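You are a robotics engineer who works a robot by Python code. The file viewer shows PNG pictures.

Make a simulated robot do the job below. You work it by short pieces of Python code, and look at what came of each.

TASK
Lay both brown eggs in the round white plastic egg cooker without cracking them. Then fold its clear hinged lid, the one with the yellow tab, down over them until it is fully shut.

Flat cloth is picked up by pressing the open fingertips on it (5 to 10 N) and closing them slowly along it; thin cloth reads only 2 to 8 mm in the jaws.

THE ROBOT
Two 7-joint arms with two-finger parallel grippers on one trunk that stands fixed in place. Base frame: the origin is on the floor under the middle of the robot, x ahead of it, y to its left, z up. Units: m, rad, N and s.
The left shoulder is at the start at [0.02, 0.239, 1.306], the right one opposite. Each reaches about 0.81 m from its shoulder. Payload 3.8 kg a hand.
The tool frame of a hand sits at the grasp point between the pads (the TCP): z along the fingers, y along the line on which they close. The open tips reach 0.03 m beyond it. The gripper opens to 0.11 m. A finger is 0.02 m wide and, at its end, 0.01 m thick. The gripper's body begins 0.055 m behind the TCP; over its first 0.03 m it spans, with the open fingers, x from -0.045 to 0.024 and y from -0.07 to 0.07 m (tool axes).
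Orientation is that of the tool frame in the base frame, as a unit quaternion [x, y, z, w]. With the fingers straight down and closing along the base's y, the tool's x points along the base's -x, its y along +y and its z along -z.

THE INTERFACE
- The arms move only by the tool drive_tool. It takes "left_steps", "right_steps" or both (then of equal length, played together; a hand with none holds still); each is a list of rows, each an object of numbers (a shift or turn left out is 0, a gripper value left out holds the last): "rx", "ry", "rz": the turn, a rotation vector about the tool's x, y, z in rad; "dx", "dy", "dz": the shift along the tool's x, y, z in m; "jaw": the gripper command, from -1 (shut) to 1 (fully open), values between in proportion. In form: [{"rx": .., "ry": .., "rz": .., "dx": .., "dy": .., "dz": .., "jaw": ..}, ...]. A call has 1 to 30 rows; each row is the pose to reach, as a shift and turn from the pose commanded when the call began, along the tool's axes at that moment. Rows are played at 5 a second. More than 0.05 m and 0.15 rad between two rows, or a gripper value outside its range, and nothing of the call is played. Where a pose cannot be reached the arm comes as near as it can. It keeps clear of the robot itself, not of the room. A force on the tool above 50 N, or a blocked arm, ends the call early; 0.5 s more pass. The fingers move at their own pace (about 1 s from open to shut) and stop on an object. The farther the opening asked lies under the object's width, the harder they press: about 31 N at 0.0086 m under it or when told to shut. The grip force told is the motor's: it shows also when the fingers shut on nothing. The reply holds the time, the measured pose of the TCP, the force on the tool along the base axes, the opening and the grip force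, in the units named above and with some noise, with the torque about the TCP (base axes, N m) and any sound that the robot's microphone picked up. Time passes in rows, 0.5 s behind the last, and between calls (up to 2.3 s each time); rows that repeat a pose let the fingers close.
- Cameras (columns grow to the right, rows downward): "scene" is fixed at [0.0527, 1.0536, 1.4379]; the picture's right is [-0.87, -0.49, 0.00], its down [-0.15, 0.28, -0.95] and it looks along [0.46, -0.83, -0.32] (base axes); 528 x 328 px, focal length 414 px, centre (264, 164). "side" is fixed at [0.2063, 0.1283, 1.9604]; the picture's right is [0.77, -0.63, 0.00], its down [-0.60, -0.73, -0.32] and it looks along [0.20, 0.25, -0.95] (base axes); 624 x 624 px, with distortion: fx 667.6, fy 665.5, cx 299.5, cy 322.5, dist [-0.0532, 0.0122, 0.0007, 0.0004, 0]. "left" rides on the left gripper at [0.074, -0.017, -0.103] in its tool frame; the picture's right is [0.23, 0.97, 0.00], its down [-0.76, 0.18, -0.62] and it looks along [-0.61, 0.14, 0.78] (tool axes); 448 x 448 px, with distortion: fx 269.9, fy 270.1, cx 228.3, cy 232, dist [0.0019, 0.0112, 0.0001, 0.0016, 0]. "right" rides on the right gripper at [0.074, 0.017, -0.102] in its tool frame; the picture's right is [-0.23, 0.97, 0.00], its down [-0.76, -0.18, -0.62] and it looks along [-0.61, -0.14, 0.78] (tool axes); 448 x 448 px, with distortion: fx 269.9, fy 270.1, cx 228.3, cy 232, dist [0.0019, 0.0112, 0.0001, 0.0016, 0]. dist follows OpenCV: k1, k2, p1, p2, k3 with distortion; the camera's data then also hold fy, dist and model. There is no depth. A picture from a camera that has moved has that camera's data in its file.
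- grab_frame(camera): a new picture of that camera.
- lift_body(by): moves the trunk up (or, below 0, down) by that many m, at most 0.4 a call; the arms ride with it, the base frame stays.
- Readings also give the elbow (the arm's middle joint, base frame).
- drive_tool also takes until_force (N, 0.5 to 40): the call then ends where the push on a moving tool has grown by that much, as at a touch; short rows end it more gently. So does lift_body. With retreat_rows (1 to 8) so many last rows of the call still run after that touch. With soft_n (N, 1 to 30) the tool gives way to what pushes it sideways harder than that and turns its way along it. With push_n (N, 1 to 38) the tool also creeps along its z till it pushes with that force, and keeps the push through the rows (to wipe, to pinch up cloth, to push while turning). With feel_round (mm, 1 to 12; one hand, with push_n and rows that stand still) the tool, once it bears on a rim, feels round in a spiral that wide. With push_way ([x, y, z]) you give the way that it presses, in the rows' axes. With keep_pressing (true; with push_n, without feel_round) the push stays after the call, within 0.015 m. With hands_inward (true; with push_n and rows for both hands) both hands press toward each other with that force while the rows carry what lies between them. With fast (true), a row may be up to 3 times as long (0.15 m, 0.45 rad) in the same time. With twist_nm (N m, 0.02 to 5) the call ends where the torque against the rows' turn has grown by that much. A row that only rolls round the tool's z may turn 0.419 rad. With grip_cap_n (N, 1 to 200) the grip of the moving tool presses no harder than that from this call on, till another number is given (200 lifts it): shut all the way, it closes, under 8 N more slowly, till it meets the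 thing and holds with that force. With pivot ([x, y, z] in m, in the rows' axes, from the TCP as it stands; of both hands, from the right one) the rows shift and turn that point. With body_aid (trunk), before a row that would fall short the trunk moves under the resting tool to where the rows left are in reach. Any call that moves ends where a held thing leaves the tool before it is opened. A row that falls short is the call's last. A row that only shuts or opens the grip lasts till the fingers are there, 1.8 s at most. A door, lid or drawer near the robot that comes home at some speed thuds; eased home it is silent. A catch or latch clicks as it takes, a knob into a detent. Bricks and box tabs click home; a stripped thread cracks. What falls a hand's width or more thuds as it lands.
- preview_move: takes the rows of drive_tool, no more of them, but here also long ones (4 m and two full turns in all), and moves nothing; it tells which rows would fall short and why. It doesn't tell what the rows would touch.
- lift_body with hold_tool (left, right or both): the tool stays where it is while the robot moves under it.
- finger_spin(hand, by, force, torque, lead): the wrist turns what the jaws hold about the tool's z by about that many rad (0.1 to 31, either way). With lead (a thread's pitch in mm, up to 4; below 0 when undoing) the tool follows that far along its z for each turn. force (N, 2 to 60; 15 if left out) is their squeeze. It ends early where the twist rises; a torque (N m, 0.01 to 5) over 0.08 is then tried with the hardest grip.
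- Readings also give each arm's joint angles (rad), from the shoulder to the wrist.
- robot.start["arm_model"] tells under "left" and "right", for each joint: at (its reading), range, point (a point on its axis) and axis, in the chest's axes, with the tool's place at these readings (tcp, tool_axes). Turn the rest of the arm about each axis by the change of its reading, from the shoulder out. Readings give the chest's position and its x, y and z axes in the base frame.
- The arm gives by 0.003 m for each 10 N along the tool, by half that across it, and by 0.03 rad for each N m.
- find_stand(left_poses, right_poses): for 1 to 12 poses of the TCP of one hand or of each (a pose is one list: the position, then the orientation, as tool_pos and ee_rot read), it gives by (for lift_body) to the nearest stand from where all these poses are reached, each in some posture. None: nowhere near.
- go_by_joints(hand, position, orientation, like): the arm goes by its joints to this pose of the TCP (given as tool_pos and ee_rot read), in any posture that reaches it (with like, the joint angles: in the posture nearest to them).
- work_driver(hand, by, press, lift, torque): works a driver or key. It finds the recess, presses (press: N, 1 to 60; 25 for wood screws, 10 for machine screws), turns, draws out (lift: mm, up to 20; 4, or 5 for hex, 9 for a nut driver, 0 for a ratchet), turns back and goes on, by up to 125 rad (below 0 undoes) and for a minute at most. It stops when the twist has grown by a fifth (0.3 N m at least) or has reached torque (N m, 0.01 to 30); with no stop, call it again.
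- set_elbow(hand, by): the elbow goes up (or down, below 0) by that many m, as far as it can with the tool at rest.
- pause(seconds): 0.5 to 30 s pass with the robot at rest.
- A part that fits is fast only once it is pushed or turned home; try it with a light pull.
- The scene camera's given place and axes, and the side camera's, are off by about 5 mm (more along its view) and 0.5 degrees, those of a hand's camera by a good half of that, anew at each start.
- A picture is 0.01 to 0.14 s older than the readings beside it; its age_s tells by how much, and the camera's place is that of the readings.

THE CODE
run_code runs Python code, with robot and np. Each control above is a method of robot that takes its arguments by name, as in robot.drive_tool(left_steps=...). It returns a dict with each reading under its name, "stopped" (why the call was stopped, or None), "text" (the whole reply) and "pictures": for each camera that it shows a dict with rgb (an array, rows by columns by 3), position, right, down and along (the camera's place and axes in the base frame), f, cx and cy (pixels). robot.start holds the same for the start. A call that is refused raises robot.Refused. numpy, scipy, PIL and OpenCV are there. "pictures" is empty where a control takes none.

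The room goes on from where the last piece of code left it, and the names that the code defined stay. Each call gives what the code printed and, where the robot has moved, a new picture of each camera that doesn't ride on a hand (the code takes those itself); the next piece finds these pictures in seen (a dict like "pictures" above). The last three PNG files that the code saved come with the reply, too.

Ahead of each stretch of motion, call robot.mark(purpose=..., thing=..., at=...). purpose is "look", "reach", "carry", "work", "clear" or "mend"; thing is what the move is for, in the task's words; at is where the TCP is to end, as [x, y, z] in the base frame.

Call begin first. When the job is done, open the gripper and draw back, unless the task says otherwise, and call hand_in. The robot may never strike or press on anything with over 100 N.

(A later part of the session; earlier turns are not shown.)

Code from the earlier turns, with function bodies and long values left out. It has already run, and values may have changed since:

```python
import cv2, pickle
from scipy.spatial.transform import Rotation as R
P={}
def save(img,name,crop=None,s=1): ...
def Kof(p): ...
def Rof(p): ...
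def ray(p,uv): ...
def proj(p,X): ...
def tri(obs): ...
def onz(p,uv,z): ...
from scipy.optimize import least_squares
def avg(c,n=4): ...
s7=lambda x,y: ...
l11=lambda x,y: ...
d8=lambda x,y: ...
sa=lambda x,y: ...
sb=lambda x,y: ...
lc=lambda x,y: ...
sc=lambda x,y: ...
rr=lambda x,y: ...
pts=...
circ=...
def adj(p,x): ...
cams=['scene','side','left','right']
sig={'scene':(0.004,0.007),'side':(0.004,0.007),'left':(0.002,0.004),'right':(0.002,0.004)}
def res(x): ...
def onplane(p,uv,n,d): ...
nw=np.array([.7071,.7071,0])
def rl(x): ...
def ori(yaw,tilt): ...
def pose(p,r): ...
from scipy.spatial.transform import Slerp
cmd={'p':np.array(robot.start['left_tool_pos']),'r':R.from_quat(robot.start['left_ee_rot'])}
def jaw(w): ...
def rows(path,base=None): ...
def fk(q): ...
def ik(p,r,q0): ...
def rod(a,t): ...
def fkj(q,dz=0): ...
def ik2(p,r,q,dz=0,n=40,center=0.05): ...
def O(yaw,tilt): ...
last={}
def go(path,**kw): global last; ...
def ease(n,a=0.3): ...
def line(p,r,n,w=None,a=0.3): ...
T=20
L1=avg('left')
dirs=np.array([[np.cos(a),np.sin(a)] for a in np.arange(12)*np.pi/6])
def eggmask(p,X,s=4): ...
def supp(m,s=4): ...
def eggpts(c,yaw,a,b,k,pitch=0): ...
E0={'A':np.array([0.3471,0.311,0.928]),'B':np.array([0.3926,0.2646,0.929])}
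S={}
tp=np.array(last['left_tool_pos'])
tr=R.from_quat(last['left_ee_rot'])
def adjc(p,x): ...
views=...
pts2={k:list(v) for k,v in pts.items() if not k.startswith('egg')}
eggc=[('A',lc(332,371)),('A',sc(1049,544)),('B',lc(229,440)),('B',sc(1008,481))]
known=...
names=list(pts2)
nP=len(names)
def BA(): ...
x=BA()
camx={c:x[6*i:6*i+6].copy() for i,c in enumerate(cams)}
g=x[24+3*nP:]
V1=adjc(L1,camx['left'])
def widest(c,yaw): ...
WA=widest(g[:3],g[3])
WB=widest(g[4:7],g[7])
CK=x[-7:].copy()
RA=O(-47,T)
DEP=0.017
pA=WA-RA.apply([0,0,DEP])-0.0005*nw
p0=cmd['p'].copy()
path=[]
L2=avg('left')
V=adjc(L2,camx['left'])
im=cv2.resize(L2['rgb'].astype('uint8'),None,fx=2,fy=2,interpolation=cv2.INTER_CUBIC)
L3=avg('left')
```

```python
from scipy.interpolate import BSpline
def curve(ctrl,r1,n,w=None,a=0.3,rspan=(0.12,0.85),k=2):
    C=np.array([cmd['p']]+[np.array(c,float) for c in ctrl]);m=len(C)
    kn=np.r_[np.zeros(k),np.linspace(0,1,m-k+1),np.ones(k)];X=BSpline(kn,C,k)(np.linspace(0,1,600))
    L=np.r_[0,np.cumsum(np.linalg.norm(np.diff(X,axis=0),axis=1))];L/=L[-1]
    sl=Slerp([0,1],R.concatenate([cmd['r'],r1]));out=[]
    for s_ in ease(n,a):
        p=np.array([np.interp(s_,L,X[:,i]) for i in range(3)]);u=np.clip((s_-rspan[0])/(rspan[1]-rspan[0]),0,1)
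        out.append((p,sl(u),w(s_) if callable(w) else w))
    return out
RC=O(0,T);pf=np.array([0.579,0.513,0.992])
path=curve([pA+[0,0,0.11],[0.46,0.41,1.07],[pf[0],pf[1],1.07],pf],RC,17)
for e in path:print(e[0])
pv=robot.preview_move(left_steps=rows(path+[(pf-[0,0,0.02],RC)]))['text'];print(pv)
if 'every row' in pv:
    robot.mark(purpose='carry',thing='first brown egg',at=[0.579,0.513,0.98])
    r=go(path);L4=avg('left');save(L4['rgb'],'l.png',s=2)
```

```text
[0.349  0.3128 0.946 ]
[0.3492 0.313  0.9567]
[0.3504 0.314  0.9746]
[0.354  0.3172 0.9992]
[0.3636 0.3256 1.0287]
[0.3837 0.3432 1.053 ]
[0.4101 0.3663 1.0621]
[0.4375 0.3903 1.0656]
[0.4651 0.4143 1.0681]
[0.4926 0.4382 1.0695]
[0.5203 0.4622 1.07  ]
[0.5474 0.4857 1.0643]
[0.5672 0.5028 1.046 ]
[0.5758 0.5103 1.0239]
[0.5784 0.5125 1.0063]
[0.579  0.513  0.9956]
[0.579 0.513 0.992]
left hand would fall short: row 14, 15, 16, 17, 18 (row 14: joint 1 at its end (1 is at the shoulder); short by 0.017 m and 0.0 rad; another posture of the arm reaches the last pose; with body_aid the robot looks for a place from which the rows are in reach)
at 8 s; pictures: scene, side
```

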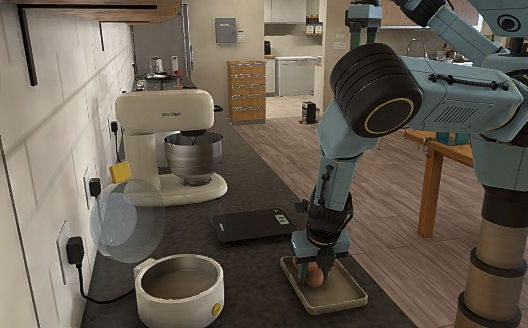

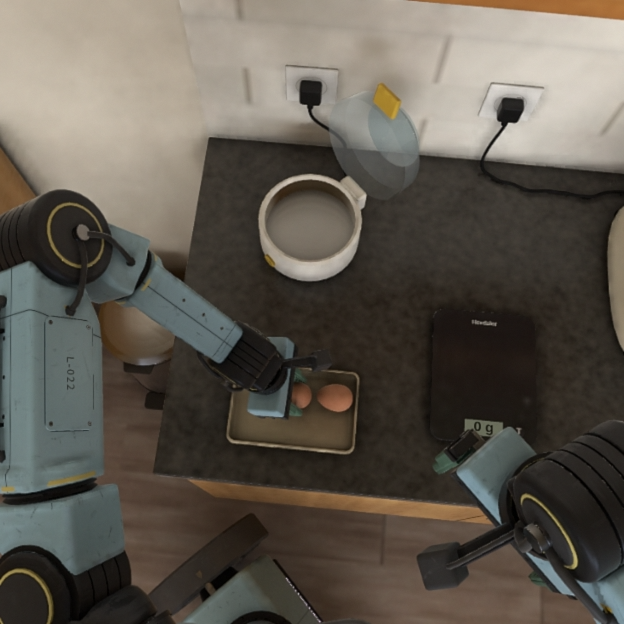

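```python
qn=np.array(last['left_joint angles'])
def selfm(q,N=60,st=0.08):
    p,Rm,ps,J=fkj(q);out=[];prev=None
    for i in range(N):
        a,b,ps,J=fkj(q);n=np.linalg.svd(J)[2][-1]
        if prev is None:
            if fkj(q+1e-3*n)[2][3][2]>ps[3][2]: n=-n
        elif n@prev<0:n=-n
        prev=n;out.append((q.copy(),ps[3]));q=q+st*n
        for k in range(3):
            a,b,ps,J=fkj(q);q=q+np.linalg.pinv(J)@np.r_[p-a,0.3*cv2.Rodrigues(Rm@b.T)[0].ravel()]
    return out
for q,e in selfm(qn)[::3]:print(q.round(2),e)
q=qn
for p,r_,_ in path:
    q,e,ps=ik2(p,r_,q,n=8,center=0.0);print(p,q.round(2),round(e,4),ps[3])
for nm,pp in {'long':[path[4],path[10],path[-1],(pf-[0,0,0.02],RC)],'yaw20':curve([pA+[0,0,0.11],[0.46,0.41,1.07],[pf[0],pf[1],1.07],pf],O(20,T),17),'yaw-20':curve([pA+[0,0,0.11],[0.46,0.41,1.07],[pf[0],pf[1],1.07],pf],O(-20,T),17),'left':curve([pA+[0,0,0.11],[0.42,0.47,1.06],[pf[0],pf[1],1.06],pf],RC,17)}.items():
    print(nm,robot.preview_move(left_steps=rows(pp))['text'])
```

```text
[-1.12  2.15  0.27  2.1  -2.14  0.34  0.51] [0.1978 0.5033 1.3601]
[-1.18  2.06  0.38  2.1  -2.06  0.43  0.37] [0.1802 0.5173 1.3421]
[-1.28  1.98  0.53  2.1  -2.02  0.52  0.27] [0.1629 0.5284 1.3226]
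[-1.4   1.92  0.7   2.1  -2.01  0.6   0.2 ] [0.1485 0.5356 1.3052]
[-1.54  1.87  0.87  2.1  -2.    0.66  0.16] [0.1373 0.5398 1.2906]
[-1.69  1.84  1.05  2.1  -2.    0.71  0.12] [0.1282 0.5423 1.2783]
[-1.84  1.82  1.22  2.1  -2.    0.75  0.09] [0.1206 0.5438 1.2675]
[-1.99  1.81  1.4   2.1  -2.01  0.79  0.07] [0.1139 0.5446 1.2577]
[-2.15  1.81  1.58  2.1  -2.01  0.82  0.04] [0.1077 0.5448 1.2482]
[-2.31  1.81  1.75  2.1  -2.01  0.86  0.02] [0.1016 0.5445 1.2387]
[-2.46  1.82  1.93  2.1  -2.02  0.9  -0.  ] [0.0953 0.5438 1.2285]
[-2.62  1.84  2.11  2.1  -2.03  0.94 -0.03] [0.0886 0.5423 1.2171]
[-2.76  1.87  2.28  2.1  -2.04  0.99 -0.06] [0.0809 0.5397 1.2037]
[-2.9   1.92  2.46  2.1  -2.05  1.05 -0.1 ] [0.072  0.5352 1.187 ]
[-3.03  1.99  2.63  2.1  -2.07  1.13 -0.14] [0.0615 0.5276 1.1658]
[-3.13  2.08  2.78  2.1  -2.11  1.23 -0.2 ] [0.0498 0.5148 1.1395]
[-3.19  2.2   2.92  2.1  -2.15  1.34 -0.28] [0.0385 0.4954 1.1094]
[-3.23  2.33  3.04  2.1  -2.21  1.46 -0.36] [0.0297 0.4694 1.0788]
[-3.24  2.47  3.14  2.1  -2.28  1.58 -0.46] [0.0247 0.4379 1.0506]
[-3.23  2.62  3.22  2.1  -2.36  1.69 -0.56] [0.0241 0.4025 1.0265]
[0.349  0.3128 0.946 ] [-1.1   2.15  0.26  2.11 -2.13  0.34  0.5 ] 0.0 [0.1963 0.5036 1.3635]
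[0.3492 0.313  0.9567] [-1.04  2.16  0.22  2.13 -2.09  0.34  0.48] 0.0 [0.1944 0.5023 1.3742]
[0.3504 0.314  0.9746] [-0.95  2.19  0.15  2.15 -2.01  0.32  0.44] 0.0 [0.1922 0.498  1.3936]
[0.354  0.3172 0.9992] [-0.83  2.25  0.06  2.18 -1.87  0.27  0.37] 0.0 [0.1901 0.4877 1.4227]
[0.3636 0.3256 1.0287] [-0.7   2.32 -0.01  2.19 -1.68  0.25  0.31] 0.0 [0.1832 0.4757 1.4534]
[0.3837 0.3432 1.053 ] [-0.62  2.35 -0.04  2.14 -1.36  0.26  0.1 ] 0.0 [0.175  0.4697 1.4708]
[0.4101 0.3663 1.0621] [-0.63  2.29  0.01  2.03 -1.25  0.36  0.03] 0.0 [0.168  0.4817 1.4596]
[0.4375 0.3903 1.0656] [-0.67  2.26  0.07  1.91 -1.17  0.43  0.01] 0.0 [0.1713 0.4865 1.4483]
[0.4651 0.4143 1.0681] [-0.74  2.25  0.14  1.78 -1.1   0.48 -0.01] 0.0 [0.1795 0.4874 1.4375]
[0.4926 0.4382 1.0695] [-0.82  2.25  0.2   1.64 -1.03  0.53 -0.02] 0.0 [0.1914 0.4852 1.426 ]
[0.5203 0.4622 1.07  ] [-0.92  2.27  0.28  1.48 -0.96  0.58 -0.04] 0.0 [0.2065 0.4802 1.413 ]
[0.5474 0.4857 1.0643] [-1.04  2.3   0.35  1.29 -0.88  0.63 -0.06] 0.0 [0.2255 0.4721 1.3945]
[0.5672 0.5028 1.046 ] [-1.12  2.34  0.4   1.13 -0.78  0.64 -0.11] 0.0308 [0.2413 0.4618 1.3822]
[0.5758 0.5103 1.0239] [-1.12  2.38  0.38  1.05 -0.66  0.62 -0.2 ] 0.0838 [0.2474 0.4546 1.385 ]
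[0.5784 0.5125 1.0063] [-1.12  2.41  0.33  1.02 -0.55  0.58 -0.28] 0.1102 [0.2526 0.4481 1.3869]
[0.579  0.513  0.9956] [-1.12  2.43  0.28  1.   -0.45  0.55 -0.33] 0.1224 [0.2569 0.4427 1.3885]
[0.579 0.513 0.992] [-1.12  2.45  0.24  1.   -0.37  0.54 -0.38] 0.1243 [0.2603 0.4381 1.3897]
long left hand would fall short: row 3, 4 (row 3: joint 1 at its end (1 is at the shoulder); short by 0.041 m and 0.052 rad; another posture of the arm reaches the last pose; with body_aid the robot looks for a place from which the rows are in reach)
yaw20 left hand would fall short: row 14, 15, 16, 17 (row 14: joint 1, 2 at its end (1 is at the shoulder); short by 0.011 m and 0.0 rad; another posture of the arm reaches the last pose; with body_aid the robot looks for a place from which the rows are in reach)
yaw-20 left hand would fall short: row 14, 15, 16, 17 (row 14: joint 1, 2 at its end (1 is at the shoulder); short by 0.025 m and 0.0 rad; another posture of the arm reaches the last pose; with body_aid the robot looks for a place from which the rows are in reach)
left left hand would fall short: row 14, 15, 16, 17 (row 14: joint 1, 2 at its end (1 is at the shoulder); short by 0.01 m and 0.0 rad; another posture of the arm reaches the last pose; with body_aid the robot looks for a place from which the rows are in reach)
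at 8 s; pictures: scene, side
```

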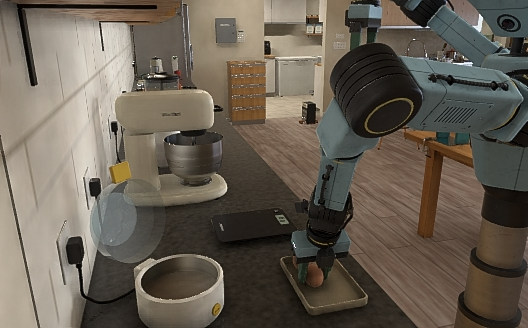

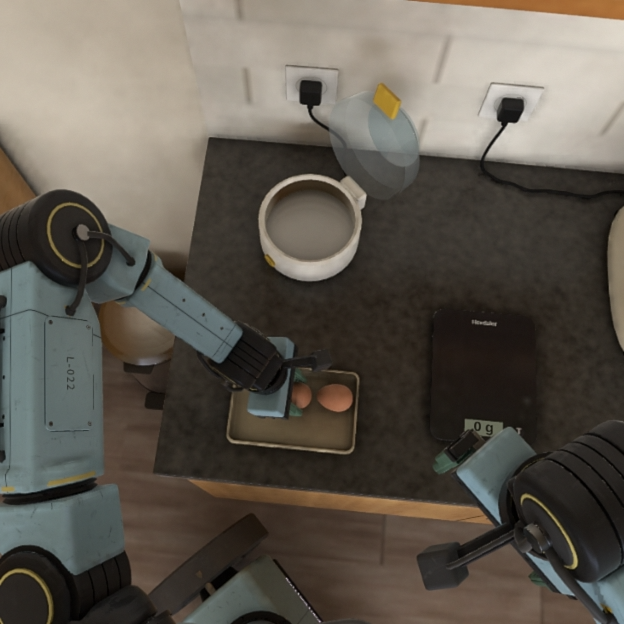

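```python
H0=np.array([0.6425,0.513,0.977])
def lidpt(th,rad=0.2,off=0.008,H=None):
    H=H0 if H is None else H;t=np.radians(th);return H+rad*np.array([-np.cos(t),0,np.sin(t)])+off*np.array([np.sin(t),0,np.cos(t)])
print(lidpt(101),lidpt(0))
pB=WB-RA.apply([0,0,DEP])
for dz in (0.10,0.13,0.16):
  for TL in (45,60):
    rt=[([0.37,0.33,1.05-dz],RA),([0.47,0.42,1.09-dz],O(-20,T)),(pf,RC),(pf-[0,0,0.02],RC),([0.56,0.5,1.05],RC),([0.47,0.39,1.05],O(-22,T)),(pB+[0,0,0.08],RA),(pB,RA),(pB+[0,0,0.11],RA),([0.46,0.39,1.06],O(-22,T)),([0.516,0.513,1.05],RC),([0.516,0.513,0.975],RC),([0.51,0.513,1.06],RC),([0.58,0.513,1.19],O(0,TL))]
    for th in (101,85,70,55,40,20,0):
        tl=TL+(45-TL)*(1-th/101);rt.append((lidpt(th)-O(0,tl).apply([0,0,0.02]),O(0,tl)))
    print(dz,TL,robot.preview_move(left_steps=rows([(np.array(p)+[0,0,dz],r_) for p,r_ in rt]))['text'])
    if TL==60:
        q=qn
        for p,r_ in rt:
            q,e,ps=ik2(np.array(p),r_,q,dz=-dz,n=20,center=0.05);print('   ',np.array(p),q.round(2),round(e,4),ps[3])
```

```text
[0.6885 0.513  1.1718] [0.4425 0.513  0.985 ]
0.1 45 every row is in reach
0.1 60 every row is in reach
    [0.37 0.33 0.95] [-0.63  2.26  0.    2.16 -1.32  0.34 -0.15] 0.0 [0.1644 0.4864 1.3556]
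    [0.47 0.42 0.99] [-0.69  2.23  0.15  1.76 -1.07  0.56 -0.06] 0.0 [0.1701 0.4909 1.3418]
    [0.579 0.513 0.992] [-1.12  2.35  0.43  1.05 -0.76  0.77 -0.15] 0.0 [0.2427 0.4596 1.2844]
    [0.579 0.513 0.972] [-1.12  2.37  0.38  1.04 -0.69  0.71 -0.19] 0.0203 [0.2473 0.4547 1.2849]
    [0.56 0.5  1.05] [-0.88  2.35  0.3   1.21 -0.79  0.8  -0.07] 0.0 [0.2168 0.4624 1.3315]
    [0.47 0.39 1.05] [-0.56  2.26  0.2   1.82 -1.04  0.69 -0.02] 0.0 [0.1544 0.4846 1.3673]
    [0.3949 0.2675 1.0227] [-0.59  2.3   0.29  2.18 -1.25  0.57  0.  ] 0.0 [0.1652 0.4739 1.3738]
    [0.3949 0.2675 0.9427] [-0.83  2.35  0.28  2.14 -1.57  0.39  0.24] 0.0 [0.2105 0.4628 1.3402]
    [0.3949 0.2675 1.0527] [-0.53  2.24  0.35  2.18 -1.2   0.69 -0.02] 0.0 [0.1485 0.4845 1.3721]
    [0.46 0.39 1.06] [-0.53  2.16  0.27  1.85 -1.16  0.79  0.05] 0.0 [0.1374 0.5024 1.3518]
    [0.516 0.513 1.05 ] [-0.74  2.18  0.3   1.4  -1.02  0.83  0.04] 0.0 [0.1696 0.4979 1.3284]
    [0.516 0.513 0.975] [-0.92  2.19  0.31  1.39 -1.02  0.65  0.04] 0.0 [0.1911 0.4963 1.3004]
    [0.51  0.513 1.06 ] [-0.69  2.18  0.27  1.43 -1.02  0.84  0.05] 0.0 [0.1622 0.4991 1.3347]
    [0.58  0.513 1.19 ] [-0.46  2.12  0.22  1.53 -1.32  0.27  0.29] 0.0 [0.123  0.5107 1.3474]
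    [0.6712 0.513  1.1818] [-0.97  2.25  0.66  1.07 -0.96  0.36 -0.09] 0.0 [0.2116 0.4775 1.31  ]
    [0.6161 0.513  1.1876] [-0.67  2.18  0.4   1.35 -1.1   0.35  0.09] 0.0 [0.1614 0.497  1.3397]
    [0.5652 0.513  1.179 ] [-0.42  2.12  0.17  1.56 -1.25  0.35  0.23] 0.0 [0.1167 0.5112 1.3508]
    [0.5183 0.513  1.1574] [-0.19  2.06 -0.04  1.73 -1.41  0.36  0.36] 0.0 [0.0774 0.5236 1.348 ]
    [0.4789 0.513  1.1243] [ 0.    2.01 -0.26  1.87 -1.58  0.36  0.46] 0.0 [0.0476 0.5336 1.3361]
    [0.4424 0.513  1.0663] [ 0.16  1.95 -0.5   1.97 -1.82  0.35  0.61] 0.0 [0.029  0.5438 1.3132]
    [0.4284 0.513  0.9991] [ 0.21  1.81 -0.64  1.96 -2.05  0.38  0.71] 0.0 [0.0307 0.556  1.2685]
0.13 45 every row is in reach
0.13 60 every row is in reach
    [0.37 0.33 0.92] [-0.63  2.26  0.    2.16 -1.32  0.34 -0.15] 0.0 [0.1644 0.4864 1.3256]
    [0.47 0.42 0.96] [-0.69  2.23  0.15  1.76 -1.07  0.56 -0.06] 0.0 [0.1701 0.4909 1.3118]
    [0.579 0.513 0.992] [-1.05  2.35  0.42  1.06 -0.77  0.82 -0.14] 0.0 [0.2369 0.4596 1.2693]
    [0.579 0.513 0.972] [-1.09  2.35  0.42  1.05 -0.76  0.78 -0.15] 0.0 [0.2411 0.4591 1.2601]
    [0.56 0.5  1.05] [-0.84  2.33  0.35  1.2  -0.83  0.89 -0.05] 0.0 [0.2089 0.4654 1.3081]
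    [0.47 0.39 1.05] [-0.51  2.22  0.26  1.8  -1.06  0.8  -0.01] 0.0 [0.1418 0.4916 1.3366]
    [0.3949 0.2675 1.0227] [-0.53  2.24  0.35  2.18 -1.2   0.69 -0.02] 0.0 [0.1485 0.4846 1.3421]
    [0.3949 0.2675 0.9427] [-0.75  2.29  0.31  2.16 -1.46  0.49  0.15] 0.0 [0.1903 0.4748 1.3167]
    [0.3949 0.2675 1.0527] [-0.47  2.21  0.4   2.16 -1.14  0.8  -0.05] 0.0 [0.1357 0.4899 1.3437]
    [0.46 0.39 1.06] [-0.47  2.15  0.3   1.84 -1.13  0.88  0.03] 0.0 [0.1283 0.5037 1.3264]
    [0.516 0.513 1.05 ] [-0.68  2.18  0.32  1.39 -1.02  0.9   0.04] 0.0 [0.163  0.4973 1.3074]
    [0.516 0.513 0.975] [-0.84  2.18  0.31  1.4  -1.03  0.72  0.05] 0.0 [0.1813 0.4982 1.2818]
    [0.51  0.513 1.06 ] [-0.63  2.18  0.29  1.41 -1.02  0.92  0.04] 0.0 [0.1558 0.4983 1.3129]
    [0.58  0.513 1.19 ] [-0.44  2.11  0.28  1.5  -1.27  0.37  0.23] 0.0 [0.1183 0.5118 1.3186]
    [0.6712 0.513  1.1818] [-0.92  2.27  0.66  1.04 -0.93  0.43 -0.12] 0.0 [0.2107 0.4731 1.2911]
    [0.6161 0.513  1.1876] [-0.64  2.19  0.43  1.31 -1.07  0.42  0.06] 0.0 [0.1585 0.4946 1.3171]
    [0.5652 0.513  1.179 ] [-0.39  2.11  0.23  1.53 -1.21  0.44  0.19] 0.0 [0.112  0.5113 1.3238]
    [0.5183 0.513  1.1574] [-0.15  2.03  0.03  1.71 -1.37  0.47  0.3 ] 0.0 [0.0707 0.5266 1.3145]
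    [0.4789 0.513  1.1243] [ 0.09  1.97 -0.21  1.85 -1.51  0.5   0.38] 0.0 [0.0381 0.5384 1.2965]
    [0.4424 0.513  1.0663] [ 0.26  1.94 -0.5   1.97 -1.68  0.44  0.48] 0.0 [0.0177 0.5441 1.2829]
    [0.4284 0.513  0.9991] [ 0.26  1.86 -0.63  1.98 -1.9   0.41  0.61] 0.0 [0.0234 0.5526 1.2543]
0.16 45 every row is in reach
0.16 60 every row is in reach
    [0.37 0.33 0.89] [-0.63  2.26  0.    2.16 -1.32  0.34 -0.15] 0.0 [0.1644 0.4864 1.2956]
    [0.47 0.42 0.93] [-0.69  2.23  0.15  1.76 -1.07  0.56 -0.06] 0.0 [0.1701 0.4909 1.2818]
    [0.579 0.513 0.992] [-0.99  2.35  0.41  1.05 -0.77  0.88 -0.14] 0.0 [0.2317 0.4586 1.2527]
    [0.579 0.513 0.972] [-1.03  2.35  0.41  1.06 -0.77  0.84 -0.14] 0.0 [0.2351 0.4593 1.244 ]
    [0.56 0.5  1.05] [-0.8   2.34  0.37  1.18 -0.83  0.96 -0.06] 0.0 [0.2042 0.4635 1.2877]
    [0.47 0.39 1.05] [-0.46  2.21  0.29  1.78 -1.03  0.89 -0.03] 0.0 [0.1333 0.492  1.3121]
    [0.3949 0.2675 1.0227] [-0.46  2.22  0.39  2.16 -1.13  0.79 -0.06] 0.0 [0.1356 0.4881 1.3163]
    [0.3949 0.2675 0.9427] [-0.67  2.26  0.33  2.18 -1.36  0.58  0.07] 0.0 [0.173  0.4815 1.2949]
    [0.3949 0.2675 1.0527] [-0.42  2.2   0.44  2.14 -1.07  0.88 -0.08] 0.0 [0.1252 0.491  1.3188]
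    [0.46 0.39 1.06] [-0.42  2.16  0.32  1.81 -1.09  0.96  0.01] 0.0 [0.1214 0.5023 1.3036]
    [0.516 0.513 1.05 ] [-0.63  2.19  0.33  1.37 -1.    0.97  0.03] 0.0 [0.1583 0.4949 1.2868]
    [0.516 0.513 0.975] [-0.77  2.18  0.31  1.41 -1.03  0.8   0.05] 0.0 [0.173  0.4987 1.2626]
    [0.51  0.513 1.06 ] [-0.59  2.19  0.31  1.39 -1.    0.99  0.03] 0.0 [0.1512 0.496  1.2915]
    [0.58  0.513 1.19 ] [-0.42  2.11  0.34  1.46 -1.22  0.45  0.17] 0.0 [0.1166 0.5099 1.2934]
    [0.6712 0.513  1.1818] [-0.89  2.3   0.67  0.99 -0.89  0.5  -0.14] 0.0 [0.2112 0.4674 1.2711]
    [0.6161 0.513  1.1876] [-0.62  2.2   0.46  1.27 -1.03  0.5   0.02] 0.0 [0.1575 0.4908 1.2947]
    [0.5652 0.513  1.179 ] [-0.37  2.12  0.28  1.49 -1.17  0.52  0.15] 0.0 [0.11   0.5093 1.2985]
    [0.5183 0.513  1.1574] [-0.13  2.03  0.1   1.67 -1.32  0.57  0.25] 0.0 [0.0679 0.5265 1.2857]
    [0.4789 0.513  1.1243] [ 0.13  1.94 -0.14  1.82 -1.46  0.61  0.33] 0.0 [0.0342 0.5403 1.2621]
    [0.4424 0.513  1.0663] [ 0.36  1.93 -0.48  1.96 -1.59  0.55  0.39] 0.0 [0.0092 0.5454 1.2486]
    [0.4284 0.513  0.9991] [ 0.34  1.89 -0.62  1.99 -1.77  0.47  0.51] 0.0 [0.0145 0.5503 1.2329]
at 8 s; pictures: scene, side
```

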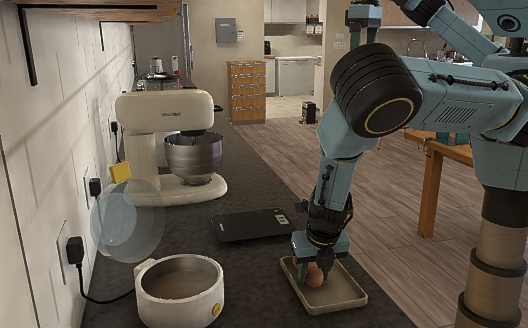

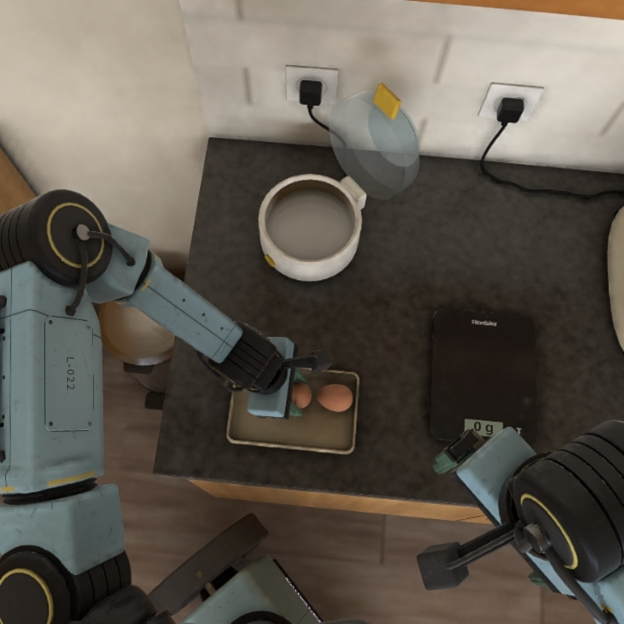

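```python
ph=np.array([0.579,0.513,1.115])
path=curve([pA+[0,0,0.11],[0.46,0.41,1.10],ph],RC,14,rspan=(0.12,1.0))
pv=robot.preview_move(left_steps=rows(path+[(ph-[0,0,0.025],RC)]))['text'];print(pv)
if 'every row' in pv:
    robot.mark(purpose='carry',thing='first brown egg',at=[0.579,0.513,0.98])
    r=go(path);L4=avg('left');save(L4['rgb'],'l.png',s=2)
def overlay(p,cam,curves,name,s=2,crop=None):
    V=adjc(p,camx[cam]);im=cv2.resize(np.asarray(p['rgb']).astype('uint8'),None,fx=s,fy=s,interpolation=cv2.INTER_CUBIC)
    for C in curves:
        C=np.atleast_2d(C);C=C[(C-V['position'])@V['along']>0.02]
        if len(C):
            for u in proj(V,C)*s:
                if np.abs(u).max()<1e4: cv2.circle(im,(int(u[0]),int(u[1])),1,(0,255,255),-1)
    save(im,name,None if crop is None else tuple(int(c*s) for c in crop))
def ring(z,rad,c=None):
    c=CK if c is None else c;a=np.linspace(0,2*np.pi,90);return np.c_[c[0]+rad*np.cos(a),c[1]+rad*np.sin(a),z+0*a]
overlay(L4,'left',[ring(CK[2],CK[3]),ring(CK[2],CK[4]),ring(CK[5],CK[3])],'l.png')
```

```text
every row is in reach
time: 11.1
left_tool_pos: [0.5808, 0.5132, 1.1129]
left_ee_rot: [0.985, 0.0, 0.175, 0.001]
left_ft_force: [0.6, 0.0, -1.0]
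left_moment: [-0.06, 0.03, 0.01]
left_gripper_width: 0.041
left_finger_force: 4.8
left_joint angles: [-1.07, 2.346, 0.429, 1.058, -0.778, 0.805, -0.14]
left_elbow: [0.2366, 0.4597, 1.3925]
left joints allow a turn about the tool's z of: [2.967, -3.316]
chest position: [-0.0004, -0.0002, 1.3058] 
stopped: None
at 11 s; pictures: scene, side, l.png
```

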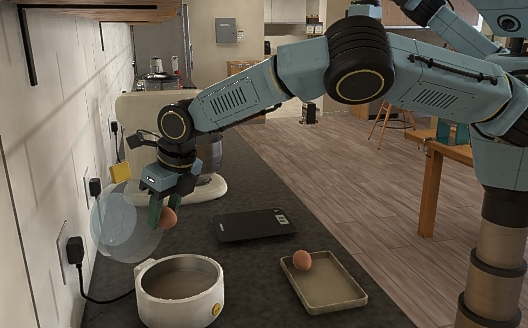

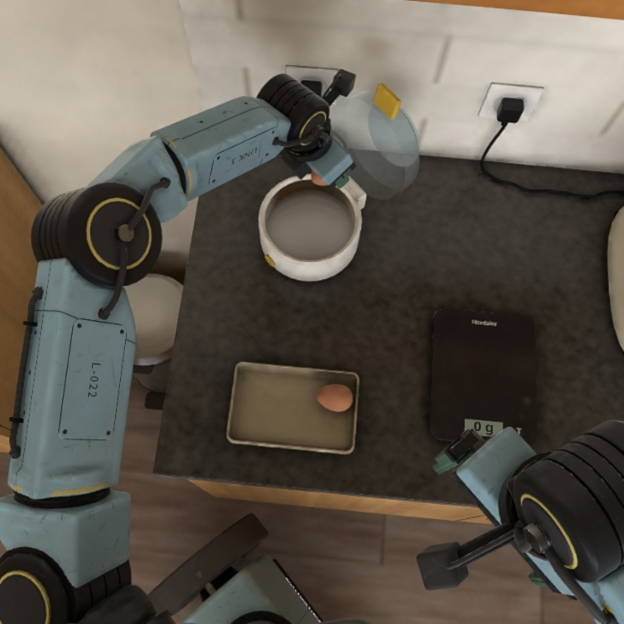

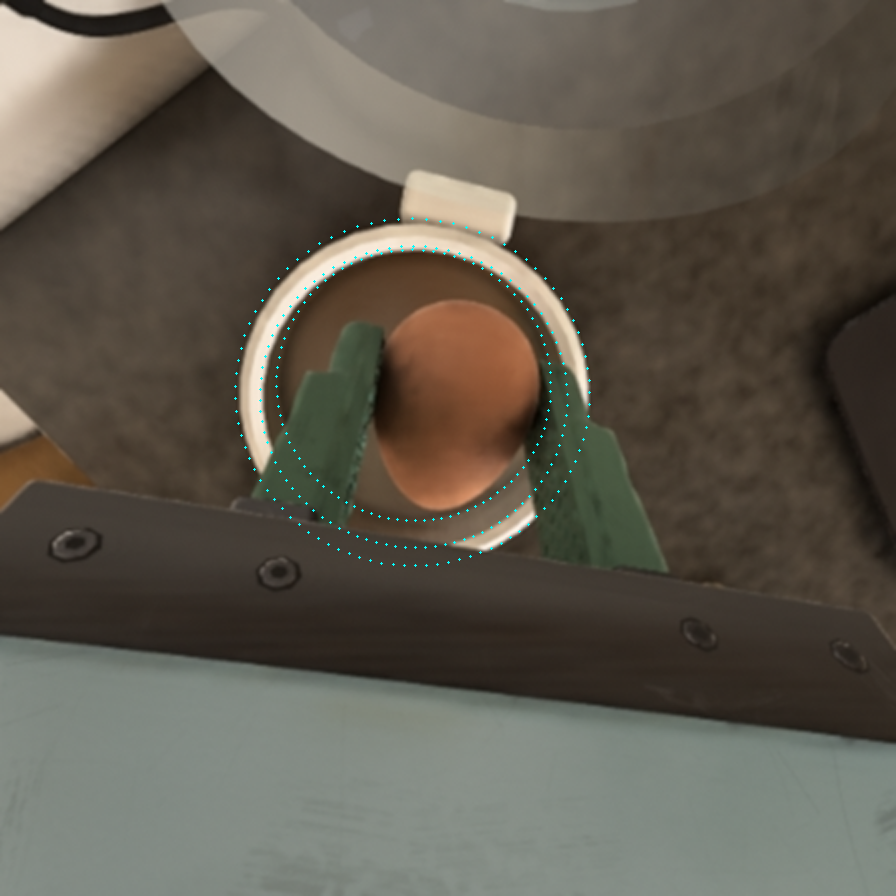

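```python
r=robot.lift_body(by=-0.12);print(r['text']);last=r
cmd['p']=cmd['p']+[0,0,r['chest position'][2]-1.3058];print(cmd['p'])
L5=avg('left');overlay(L5,'left',[ring(CK[2],CK[3]),ring(CK[2],CK[4]),ring(CK[5],CK[3])],'l.png')
```

```text
time: 13.1
left_tool_pos: [0.578, 0.5115, 0.9955]
left_ee_rot: [0.984, -0.001, 0.176, 0.001]
left_ft_force: [0.1, 0.2, -0.6]
left_moment: [-0.03, 0.04, 0.01]
left_gripper_width: 0.041
left_finger_force: 4.8
left_joint angles: [-1.068, 2.342, 0.431, 1.061, -0.785, 0.806, -0.136]
left_elbow: [0.2368, 0.4625, 1.2762]
right_tool_pos: [0.3545, 0.0414, 1.2671]
right_ee_rot: [-0.001, 1.0, 0.001, 0.001]
right_ft_force: [1.3, 0.1, 0.3]
right_moment: [0.03, -0.03, 0.04]
right_gripper_width: 0.11
right_finger_force: 0.0
right_joint angles: [2.218, 0.091, -1.524, 1.395, -0.946, 1.766, -1.758]
right_elbow: [0.2774, -0.2399, 1.3836]
trunk travel left (down, up): [-0.282, 0.288]
chest position: [0.0002, -0.001, 1.1859]
chest axes: [[1.0, 0.0, 0.0001], [0.0, 1.0, 0.0001], [-0.0001, -0.0001, 1.0]]
[0.579  0.513  0.9951]
at 13 s; pictures: scene, side, l.png
```

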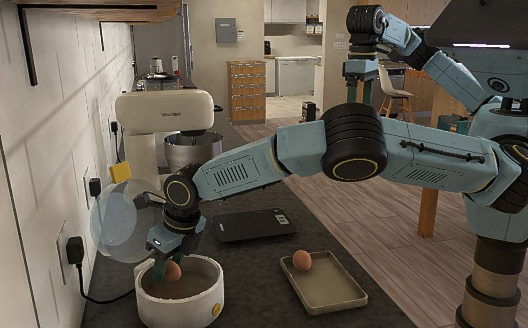

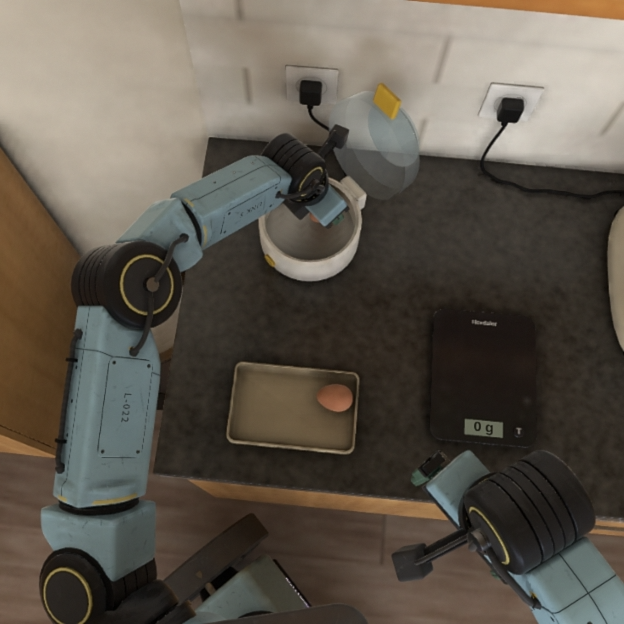

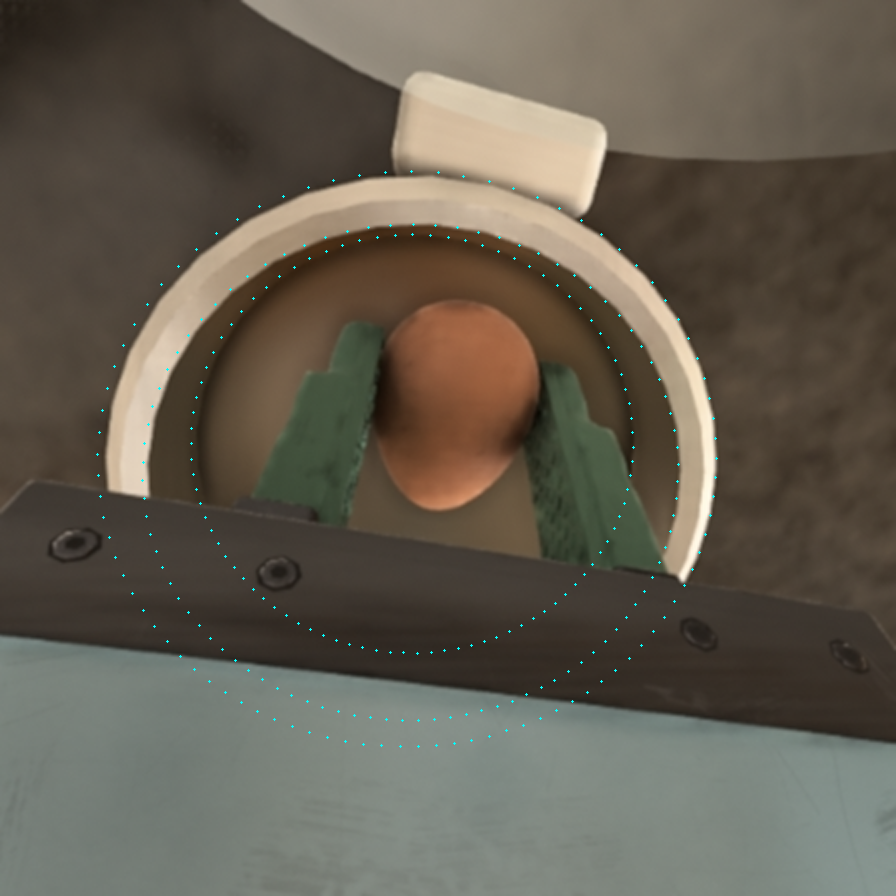

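```python
zs=[0.991,0.988]+list(np.arange(0.9865,0.9695,-0.0015))
path=[([0.579,0.513,z],RC) for z in zs]
print(robot.preview_move(left_steps=rows(path))['text'])
r=go(path,until_force=1.5)
L6=avg('left');save(L6['rgb'],'l.png',s=2)
sn=avg('scene');save(np.clip(sn['rgb']*1.4,0,255),'a.png',(110,210,240,328),7)
```

```text
every row is in reach
time: 15.3
left_tool_pos: [0.5803, 0.5106, 0.9782]
left_ee_rot: [0.984, 0.0, 0.176, 0.0]
left_ft_force: [-0.2, 0.6, -0.3]
left_moment: [0.01, 0.02, 0.0]
left_gripper_width: 0.041
left_finger_force: 5.4
left_joint angles: [-1.101, 2.344, 0.435, 1.059, -0.782, 0.775, -0.138]
left_elbow: [0.243, 0.4609, 1.2684]
left joints allow a turn about the tool's z of: [2.967, -3.491]
chest position: [0.0003, -0.0009, 1.1858]
stopped in row 9 (left hand): the force on the tool changed by as much as was asked; the commanded pose now lies on the row's line, as far along as the tool got 
stopped: stopped in row 9 (left hand): the force on the tool changed by as much as was asked; the commanded pose now lies on the row's line, as far along as the tool got
at 15 s; pictures: scene, side, l.png, a.png
```

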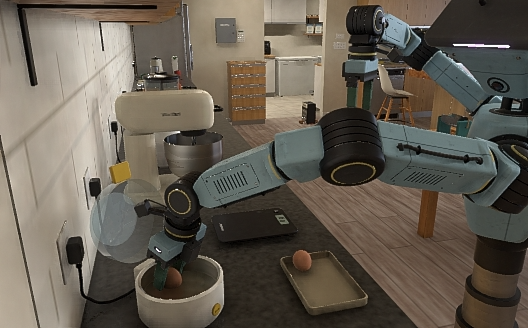

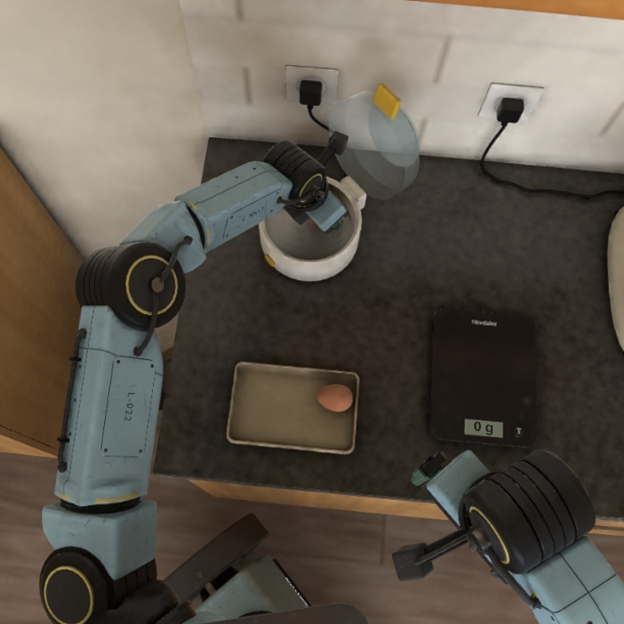

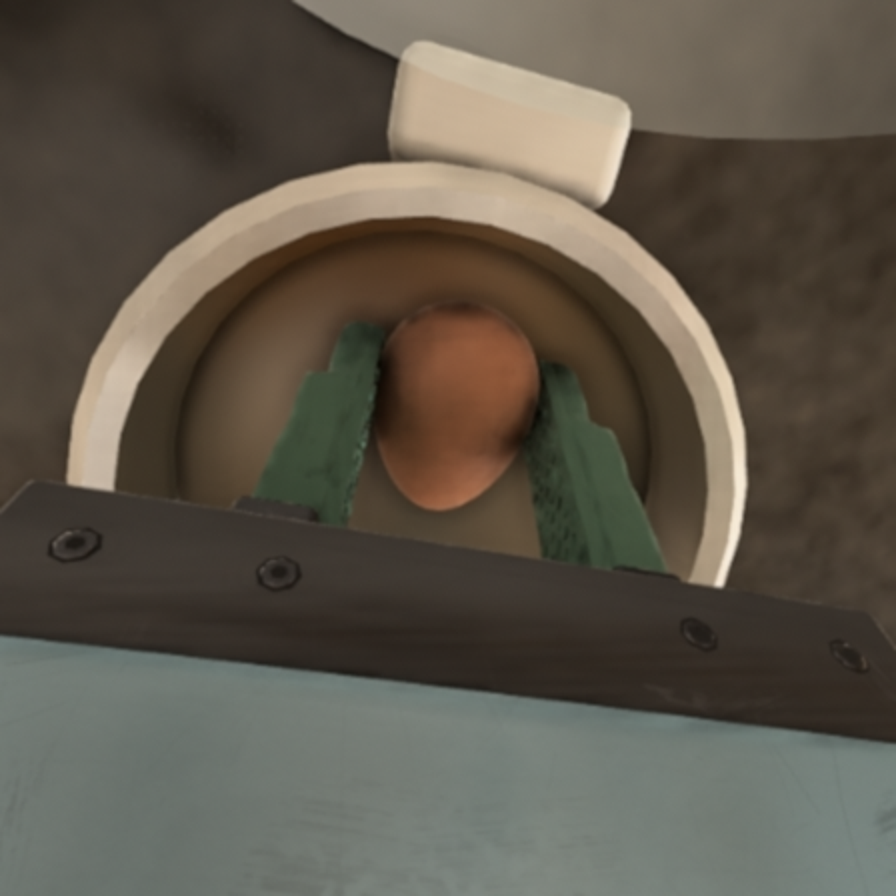

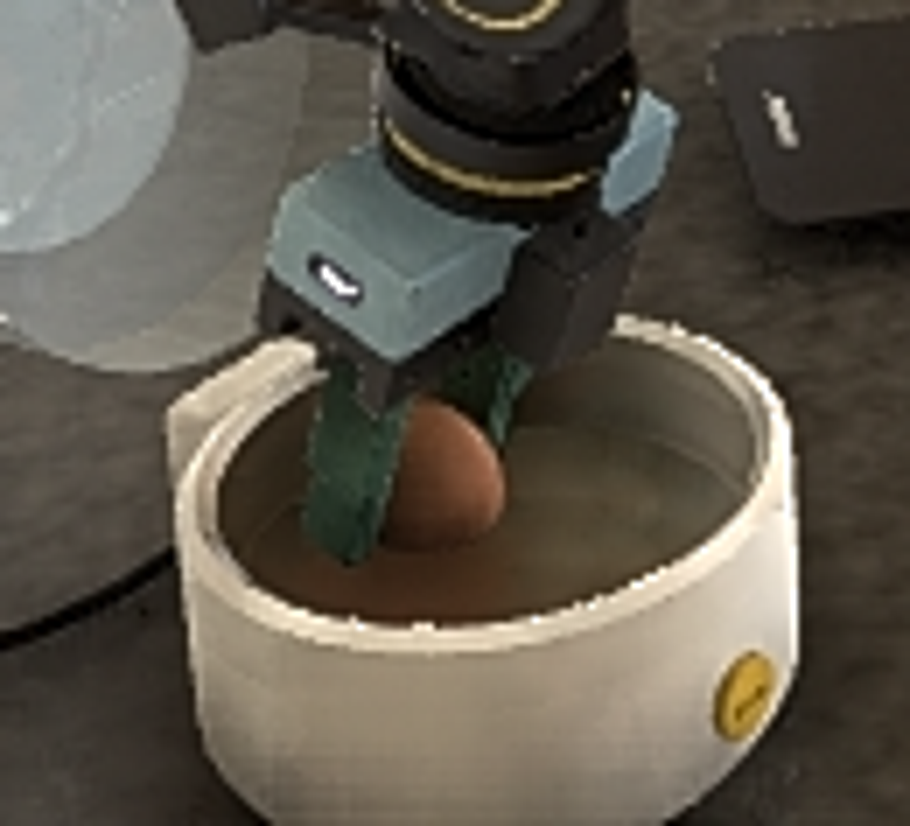

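```python
cmd['p']=np.array([0.579,0.513,0.978]);cmd['r']=RC
pB=WB-RA.apply([0,0,DEP])+0.0003*nw
p0=cmd['p'].copy()
pBh=pB+[0,0,0.035]
path=curve([p0+[0,0,0.09],[0.48,0.38,1.055],pB+[0,0,0.105],pBh],RA,14,a=0.28,rspan=(0.15,0.88))
for e in path:print(e[0])
pv=robot.preview_move(left_steps=rows(path+[(pB,RA)]))['text'];print(pv)
if 'every row' in pv:
    robot.mark(purpose='clear',thing='first brown egg',at=list(map(float,p0)))
    go([(p0,RC,0.053)])
    robot.mark(purpose='reach',thing='second brown egg',at=list(map(float,pB)))
    go(path);L7=avg('left')
    V=adjc(L7,camx['left']);im=cv2.resize(L7['rgb'].astype('uint8'),None,fx=2,fy=2,interpolation=cv2.INTER_CUBIC)
    h=cv2.convexHull((proj(V,eggpts(g[4:7],g[7],*g[8:12]))*2).astype(np.int32));cv2.polylines(im,[h],True,(0,255,255),1);save(im,'l.png');print(pBh)
```

```text
[0.579  0.5129 0.9831]
[0.5783 0.512  0.9985]
[0.5745 0.507  1.0234]
[0.5613 0.4892 1.0511]
[0.5384 0.4585 1.0619]
[0.5144 0.4262 1.0596]
[0.4903 0.3939 1.0567]
[0.4661 0.3617 1.054 ]
[0.4419 0.3295 1.0517]
[0.418  0.298  1.0447]
[0.4016 0.2763 1.0221]
[0.3962 0.2692 0.9982]
[0.3952 0.2678 0.9828]
[0.3952 0.2678 0.9777]
every row is in reach
time: 15.9
left_tool_pos: [0.5802, 0.5106, 0.9781]
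left_ee_rot: [0.984, 0.0, 0.176, 0.0]
left_ft_force: [0.1, 0.2, -1.4]
left_mean force: [-0.24, 0.0, 0.04]
left_moment: [-0.01, 0.02, 0.01]
left_gripper_width: 0.0531
left_finger_force: 0.1
left_joint angles: [-1.101, 2.344, 0.435, 1.059, -0.782, 0.775, -0.138]
left_elbow: [0.243, 0.4609, 1.2684]
left joints allow a turn about the tool's z of: [2.967, -3.491]
chest position: [0.0003, -0.0009, 1.1858] 
stopped: None
time: 19.2
left_tool_pos: [0.3957, 0.2664, 0.98]
left_ee_rot: [0.904, -0.391, 0.16, 0.07]
left_ft_force: [0.9, -0.8, -0.4]
left_moment: [-0.01, 0.02, -0.02]
left_gripper_width: 0.0531
left_finger_force: 0.1
left_joint angles: [-0.648, 2.335, 0.265, 2.175, -1.306, 0.489, 0.049]
left_elbow: [0.1806, 0.4663, 1.3494]
left joints allow a turn about the tool's z of: [3.142, -3.316]
chest position: [0.0003, -0.0008, 1.1854] 
stopped: None
[0.3952 0.2678 0.9777]
at 19 s; pictures: scene, side, l.png
```

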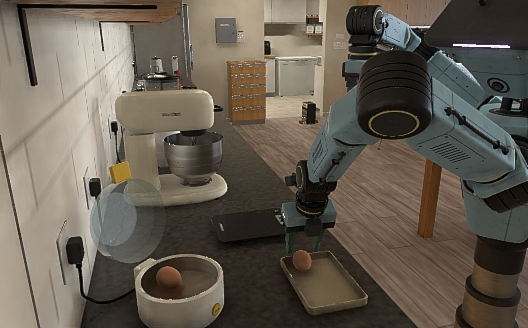

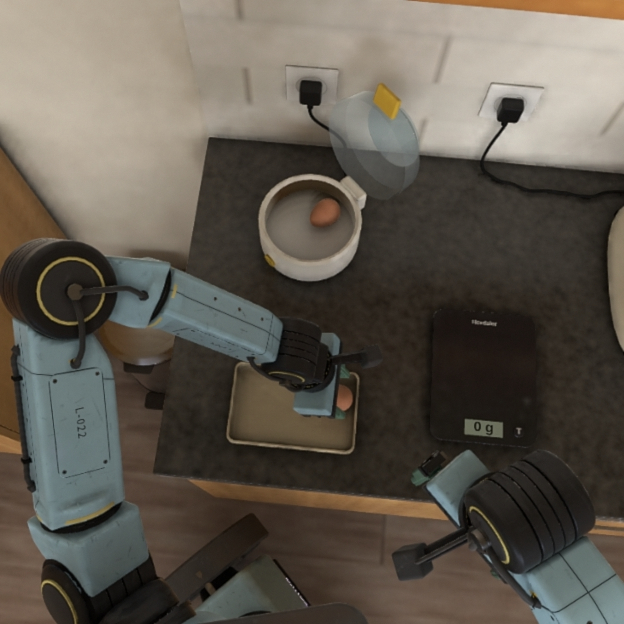

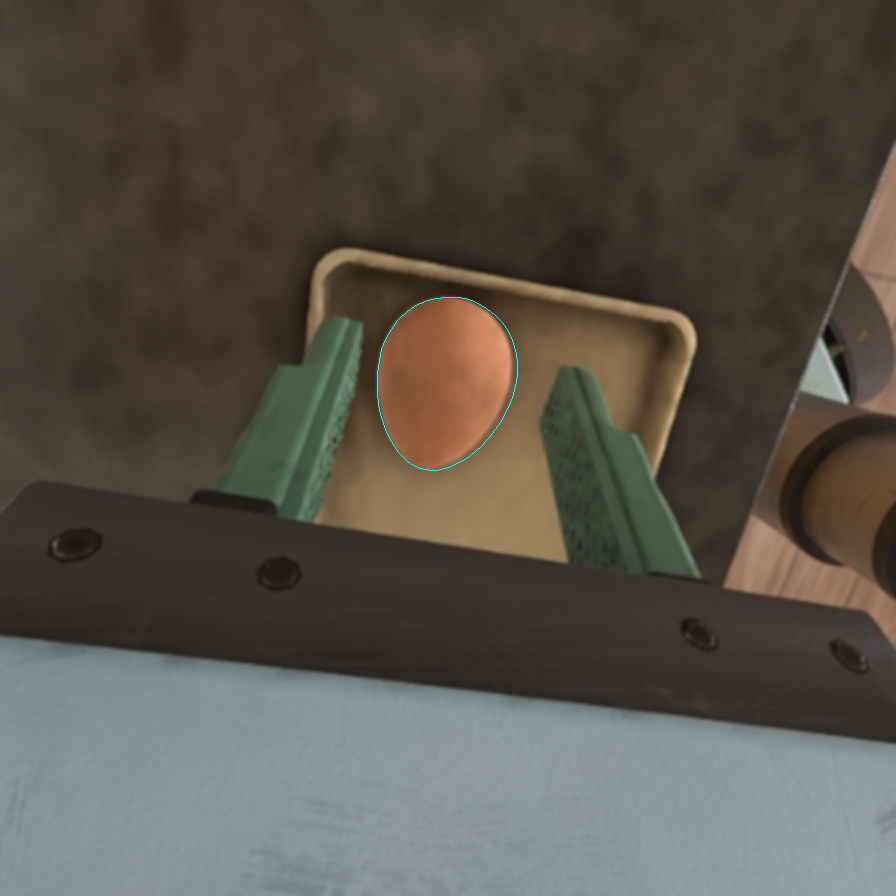

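```python
pB2=pB+[0.0,0.001,-0.0005]
r=go(line(pB2,RA,4,a=0.35))
if r['stopped'] is None and np.linalg.norm(r['left_ft_force'])<2.5:
    r=go([(pB2,RA,0.0)],grip_cap_n=5)
L8=avg('left');save(L8['rgb'],'l.png',s=2)
sd=avg('side');Vs=adjc(sd,camx['side'])
m=eggmask(Vs,np.array([0.582,0.511,0.962]));yx=(np.argwhere(m)[:,::-1]+0.5)/4
X=np.array([onz(Vs,u,0.961) for u in yx[::5]]);print(X.mean(0),X.min(0),X.max(0))
save(sd['rgb'],'a.png',(250,165,375,290),6)
```

```text
time: 20.3
left_tool_pos: [0.3963, 0.2664, 0.9442]
left_ee_rot: [0.903, -0.392, 0.16, 0.07]
left_ft_force: [0.3, -0.3, 0.3]
left_moment: [0.01, -0.02, -0.02]
left_gripper_width: 0.0531
left_finger_force: 0.1
left_joint angles: [-0.771, 2.325, 0.286, 2.155, -1.475, 0.438, 0.164]
left_elbow: [0.199, 0.4685, 1.3298]
left joints allow a turn about the tool's z of: [3.142, -3.142]
chest position: [0.0002, -0.0008, 1.1856] 
stopped: None
time: 21.4
left_tool_pos: [0.3964, 0.2667, 0.9441]
left_ee_rot: [0.903, -0.392, 0.161, 0.07]
left_ft_force: [-0.3, -0.1, 0.6]
left_mean force: [-0.1, 0.21, 0.11]
left_moment: [-0.04, 0.01, 0.01]
left_gripper_width: 0.0411
left_finger_force: 3.4
left_joint angles: [-0.77, 2.323, 0.284, 2.155, -1.475, 0.438, 0.162]
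left_elbow: [0.1986, 0.4674, 1.3289]
left joints allow a turn about the tool's z of: [3.142, -3.142]
chest position: [0.0003, -0.0009, 1.1855] 
stopped: None
[0.5834 0.5118 0.961 ] [0.5532 0.4897 0.961 ] [0.6115 0.5338 0.961 ]
at 21 s; pictures: scene, side, l.png, a.png
```

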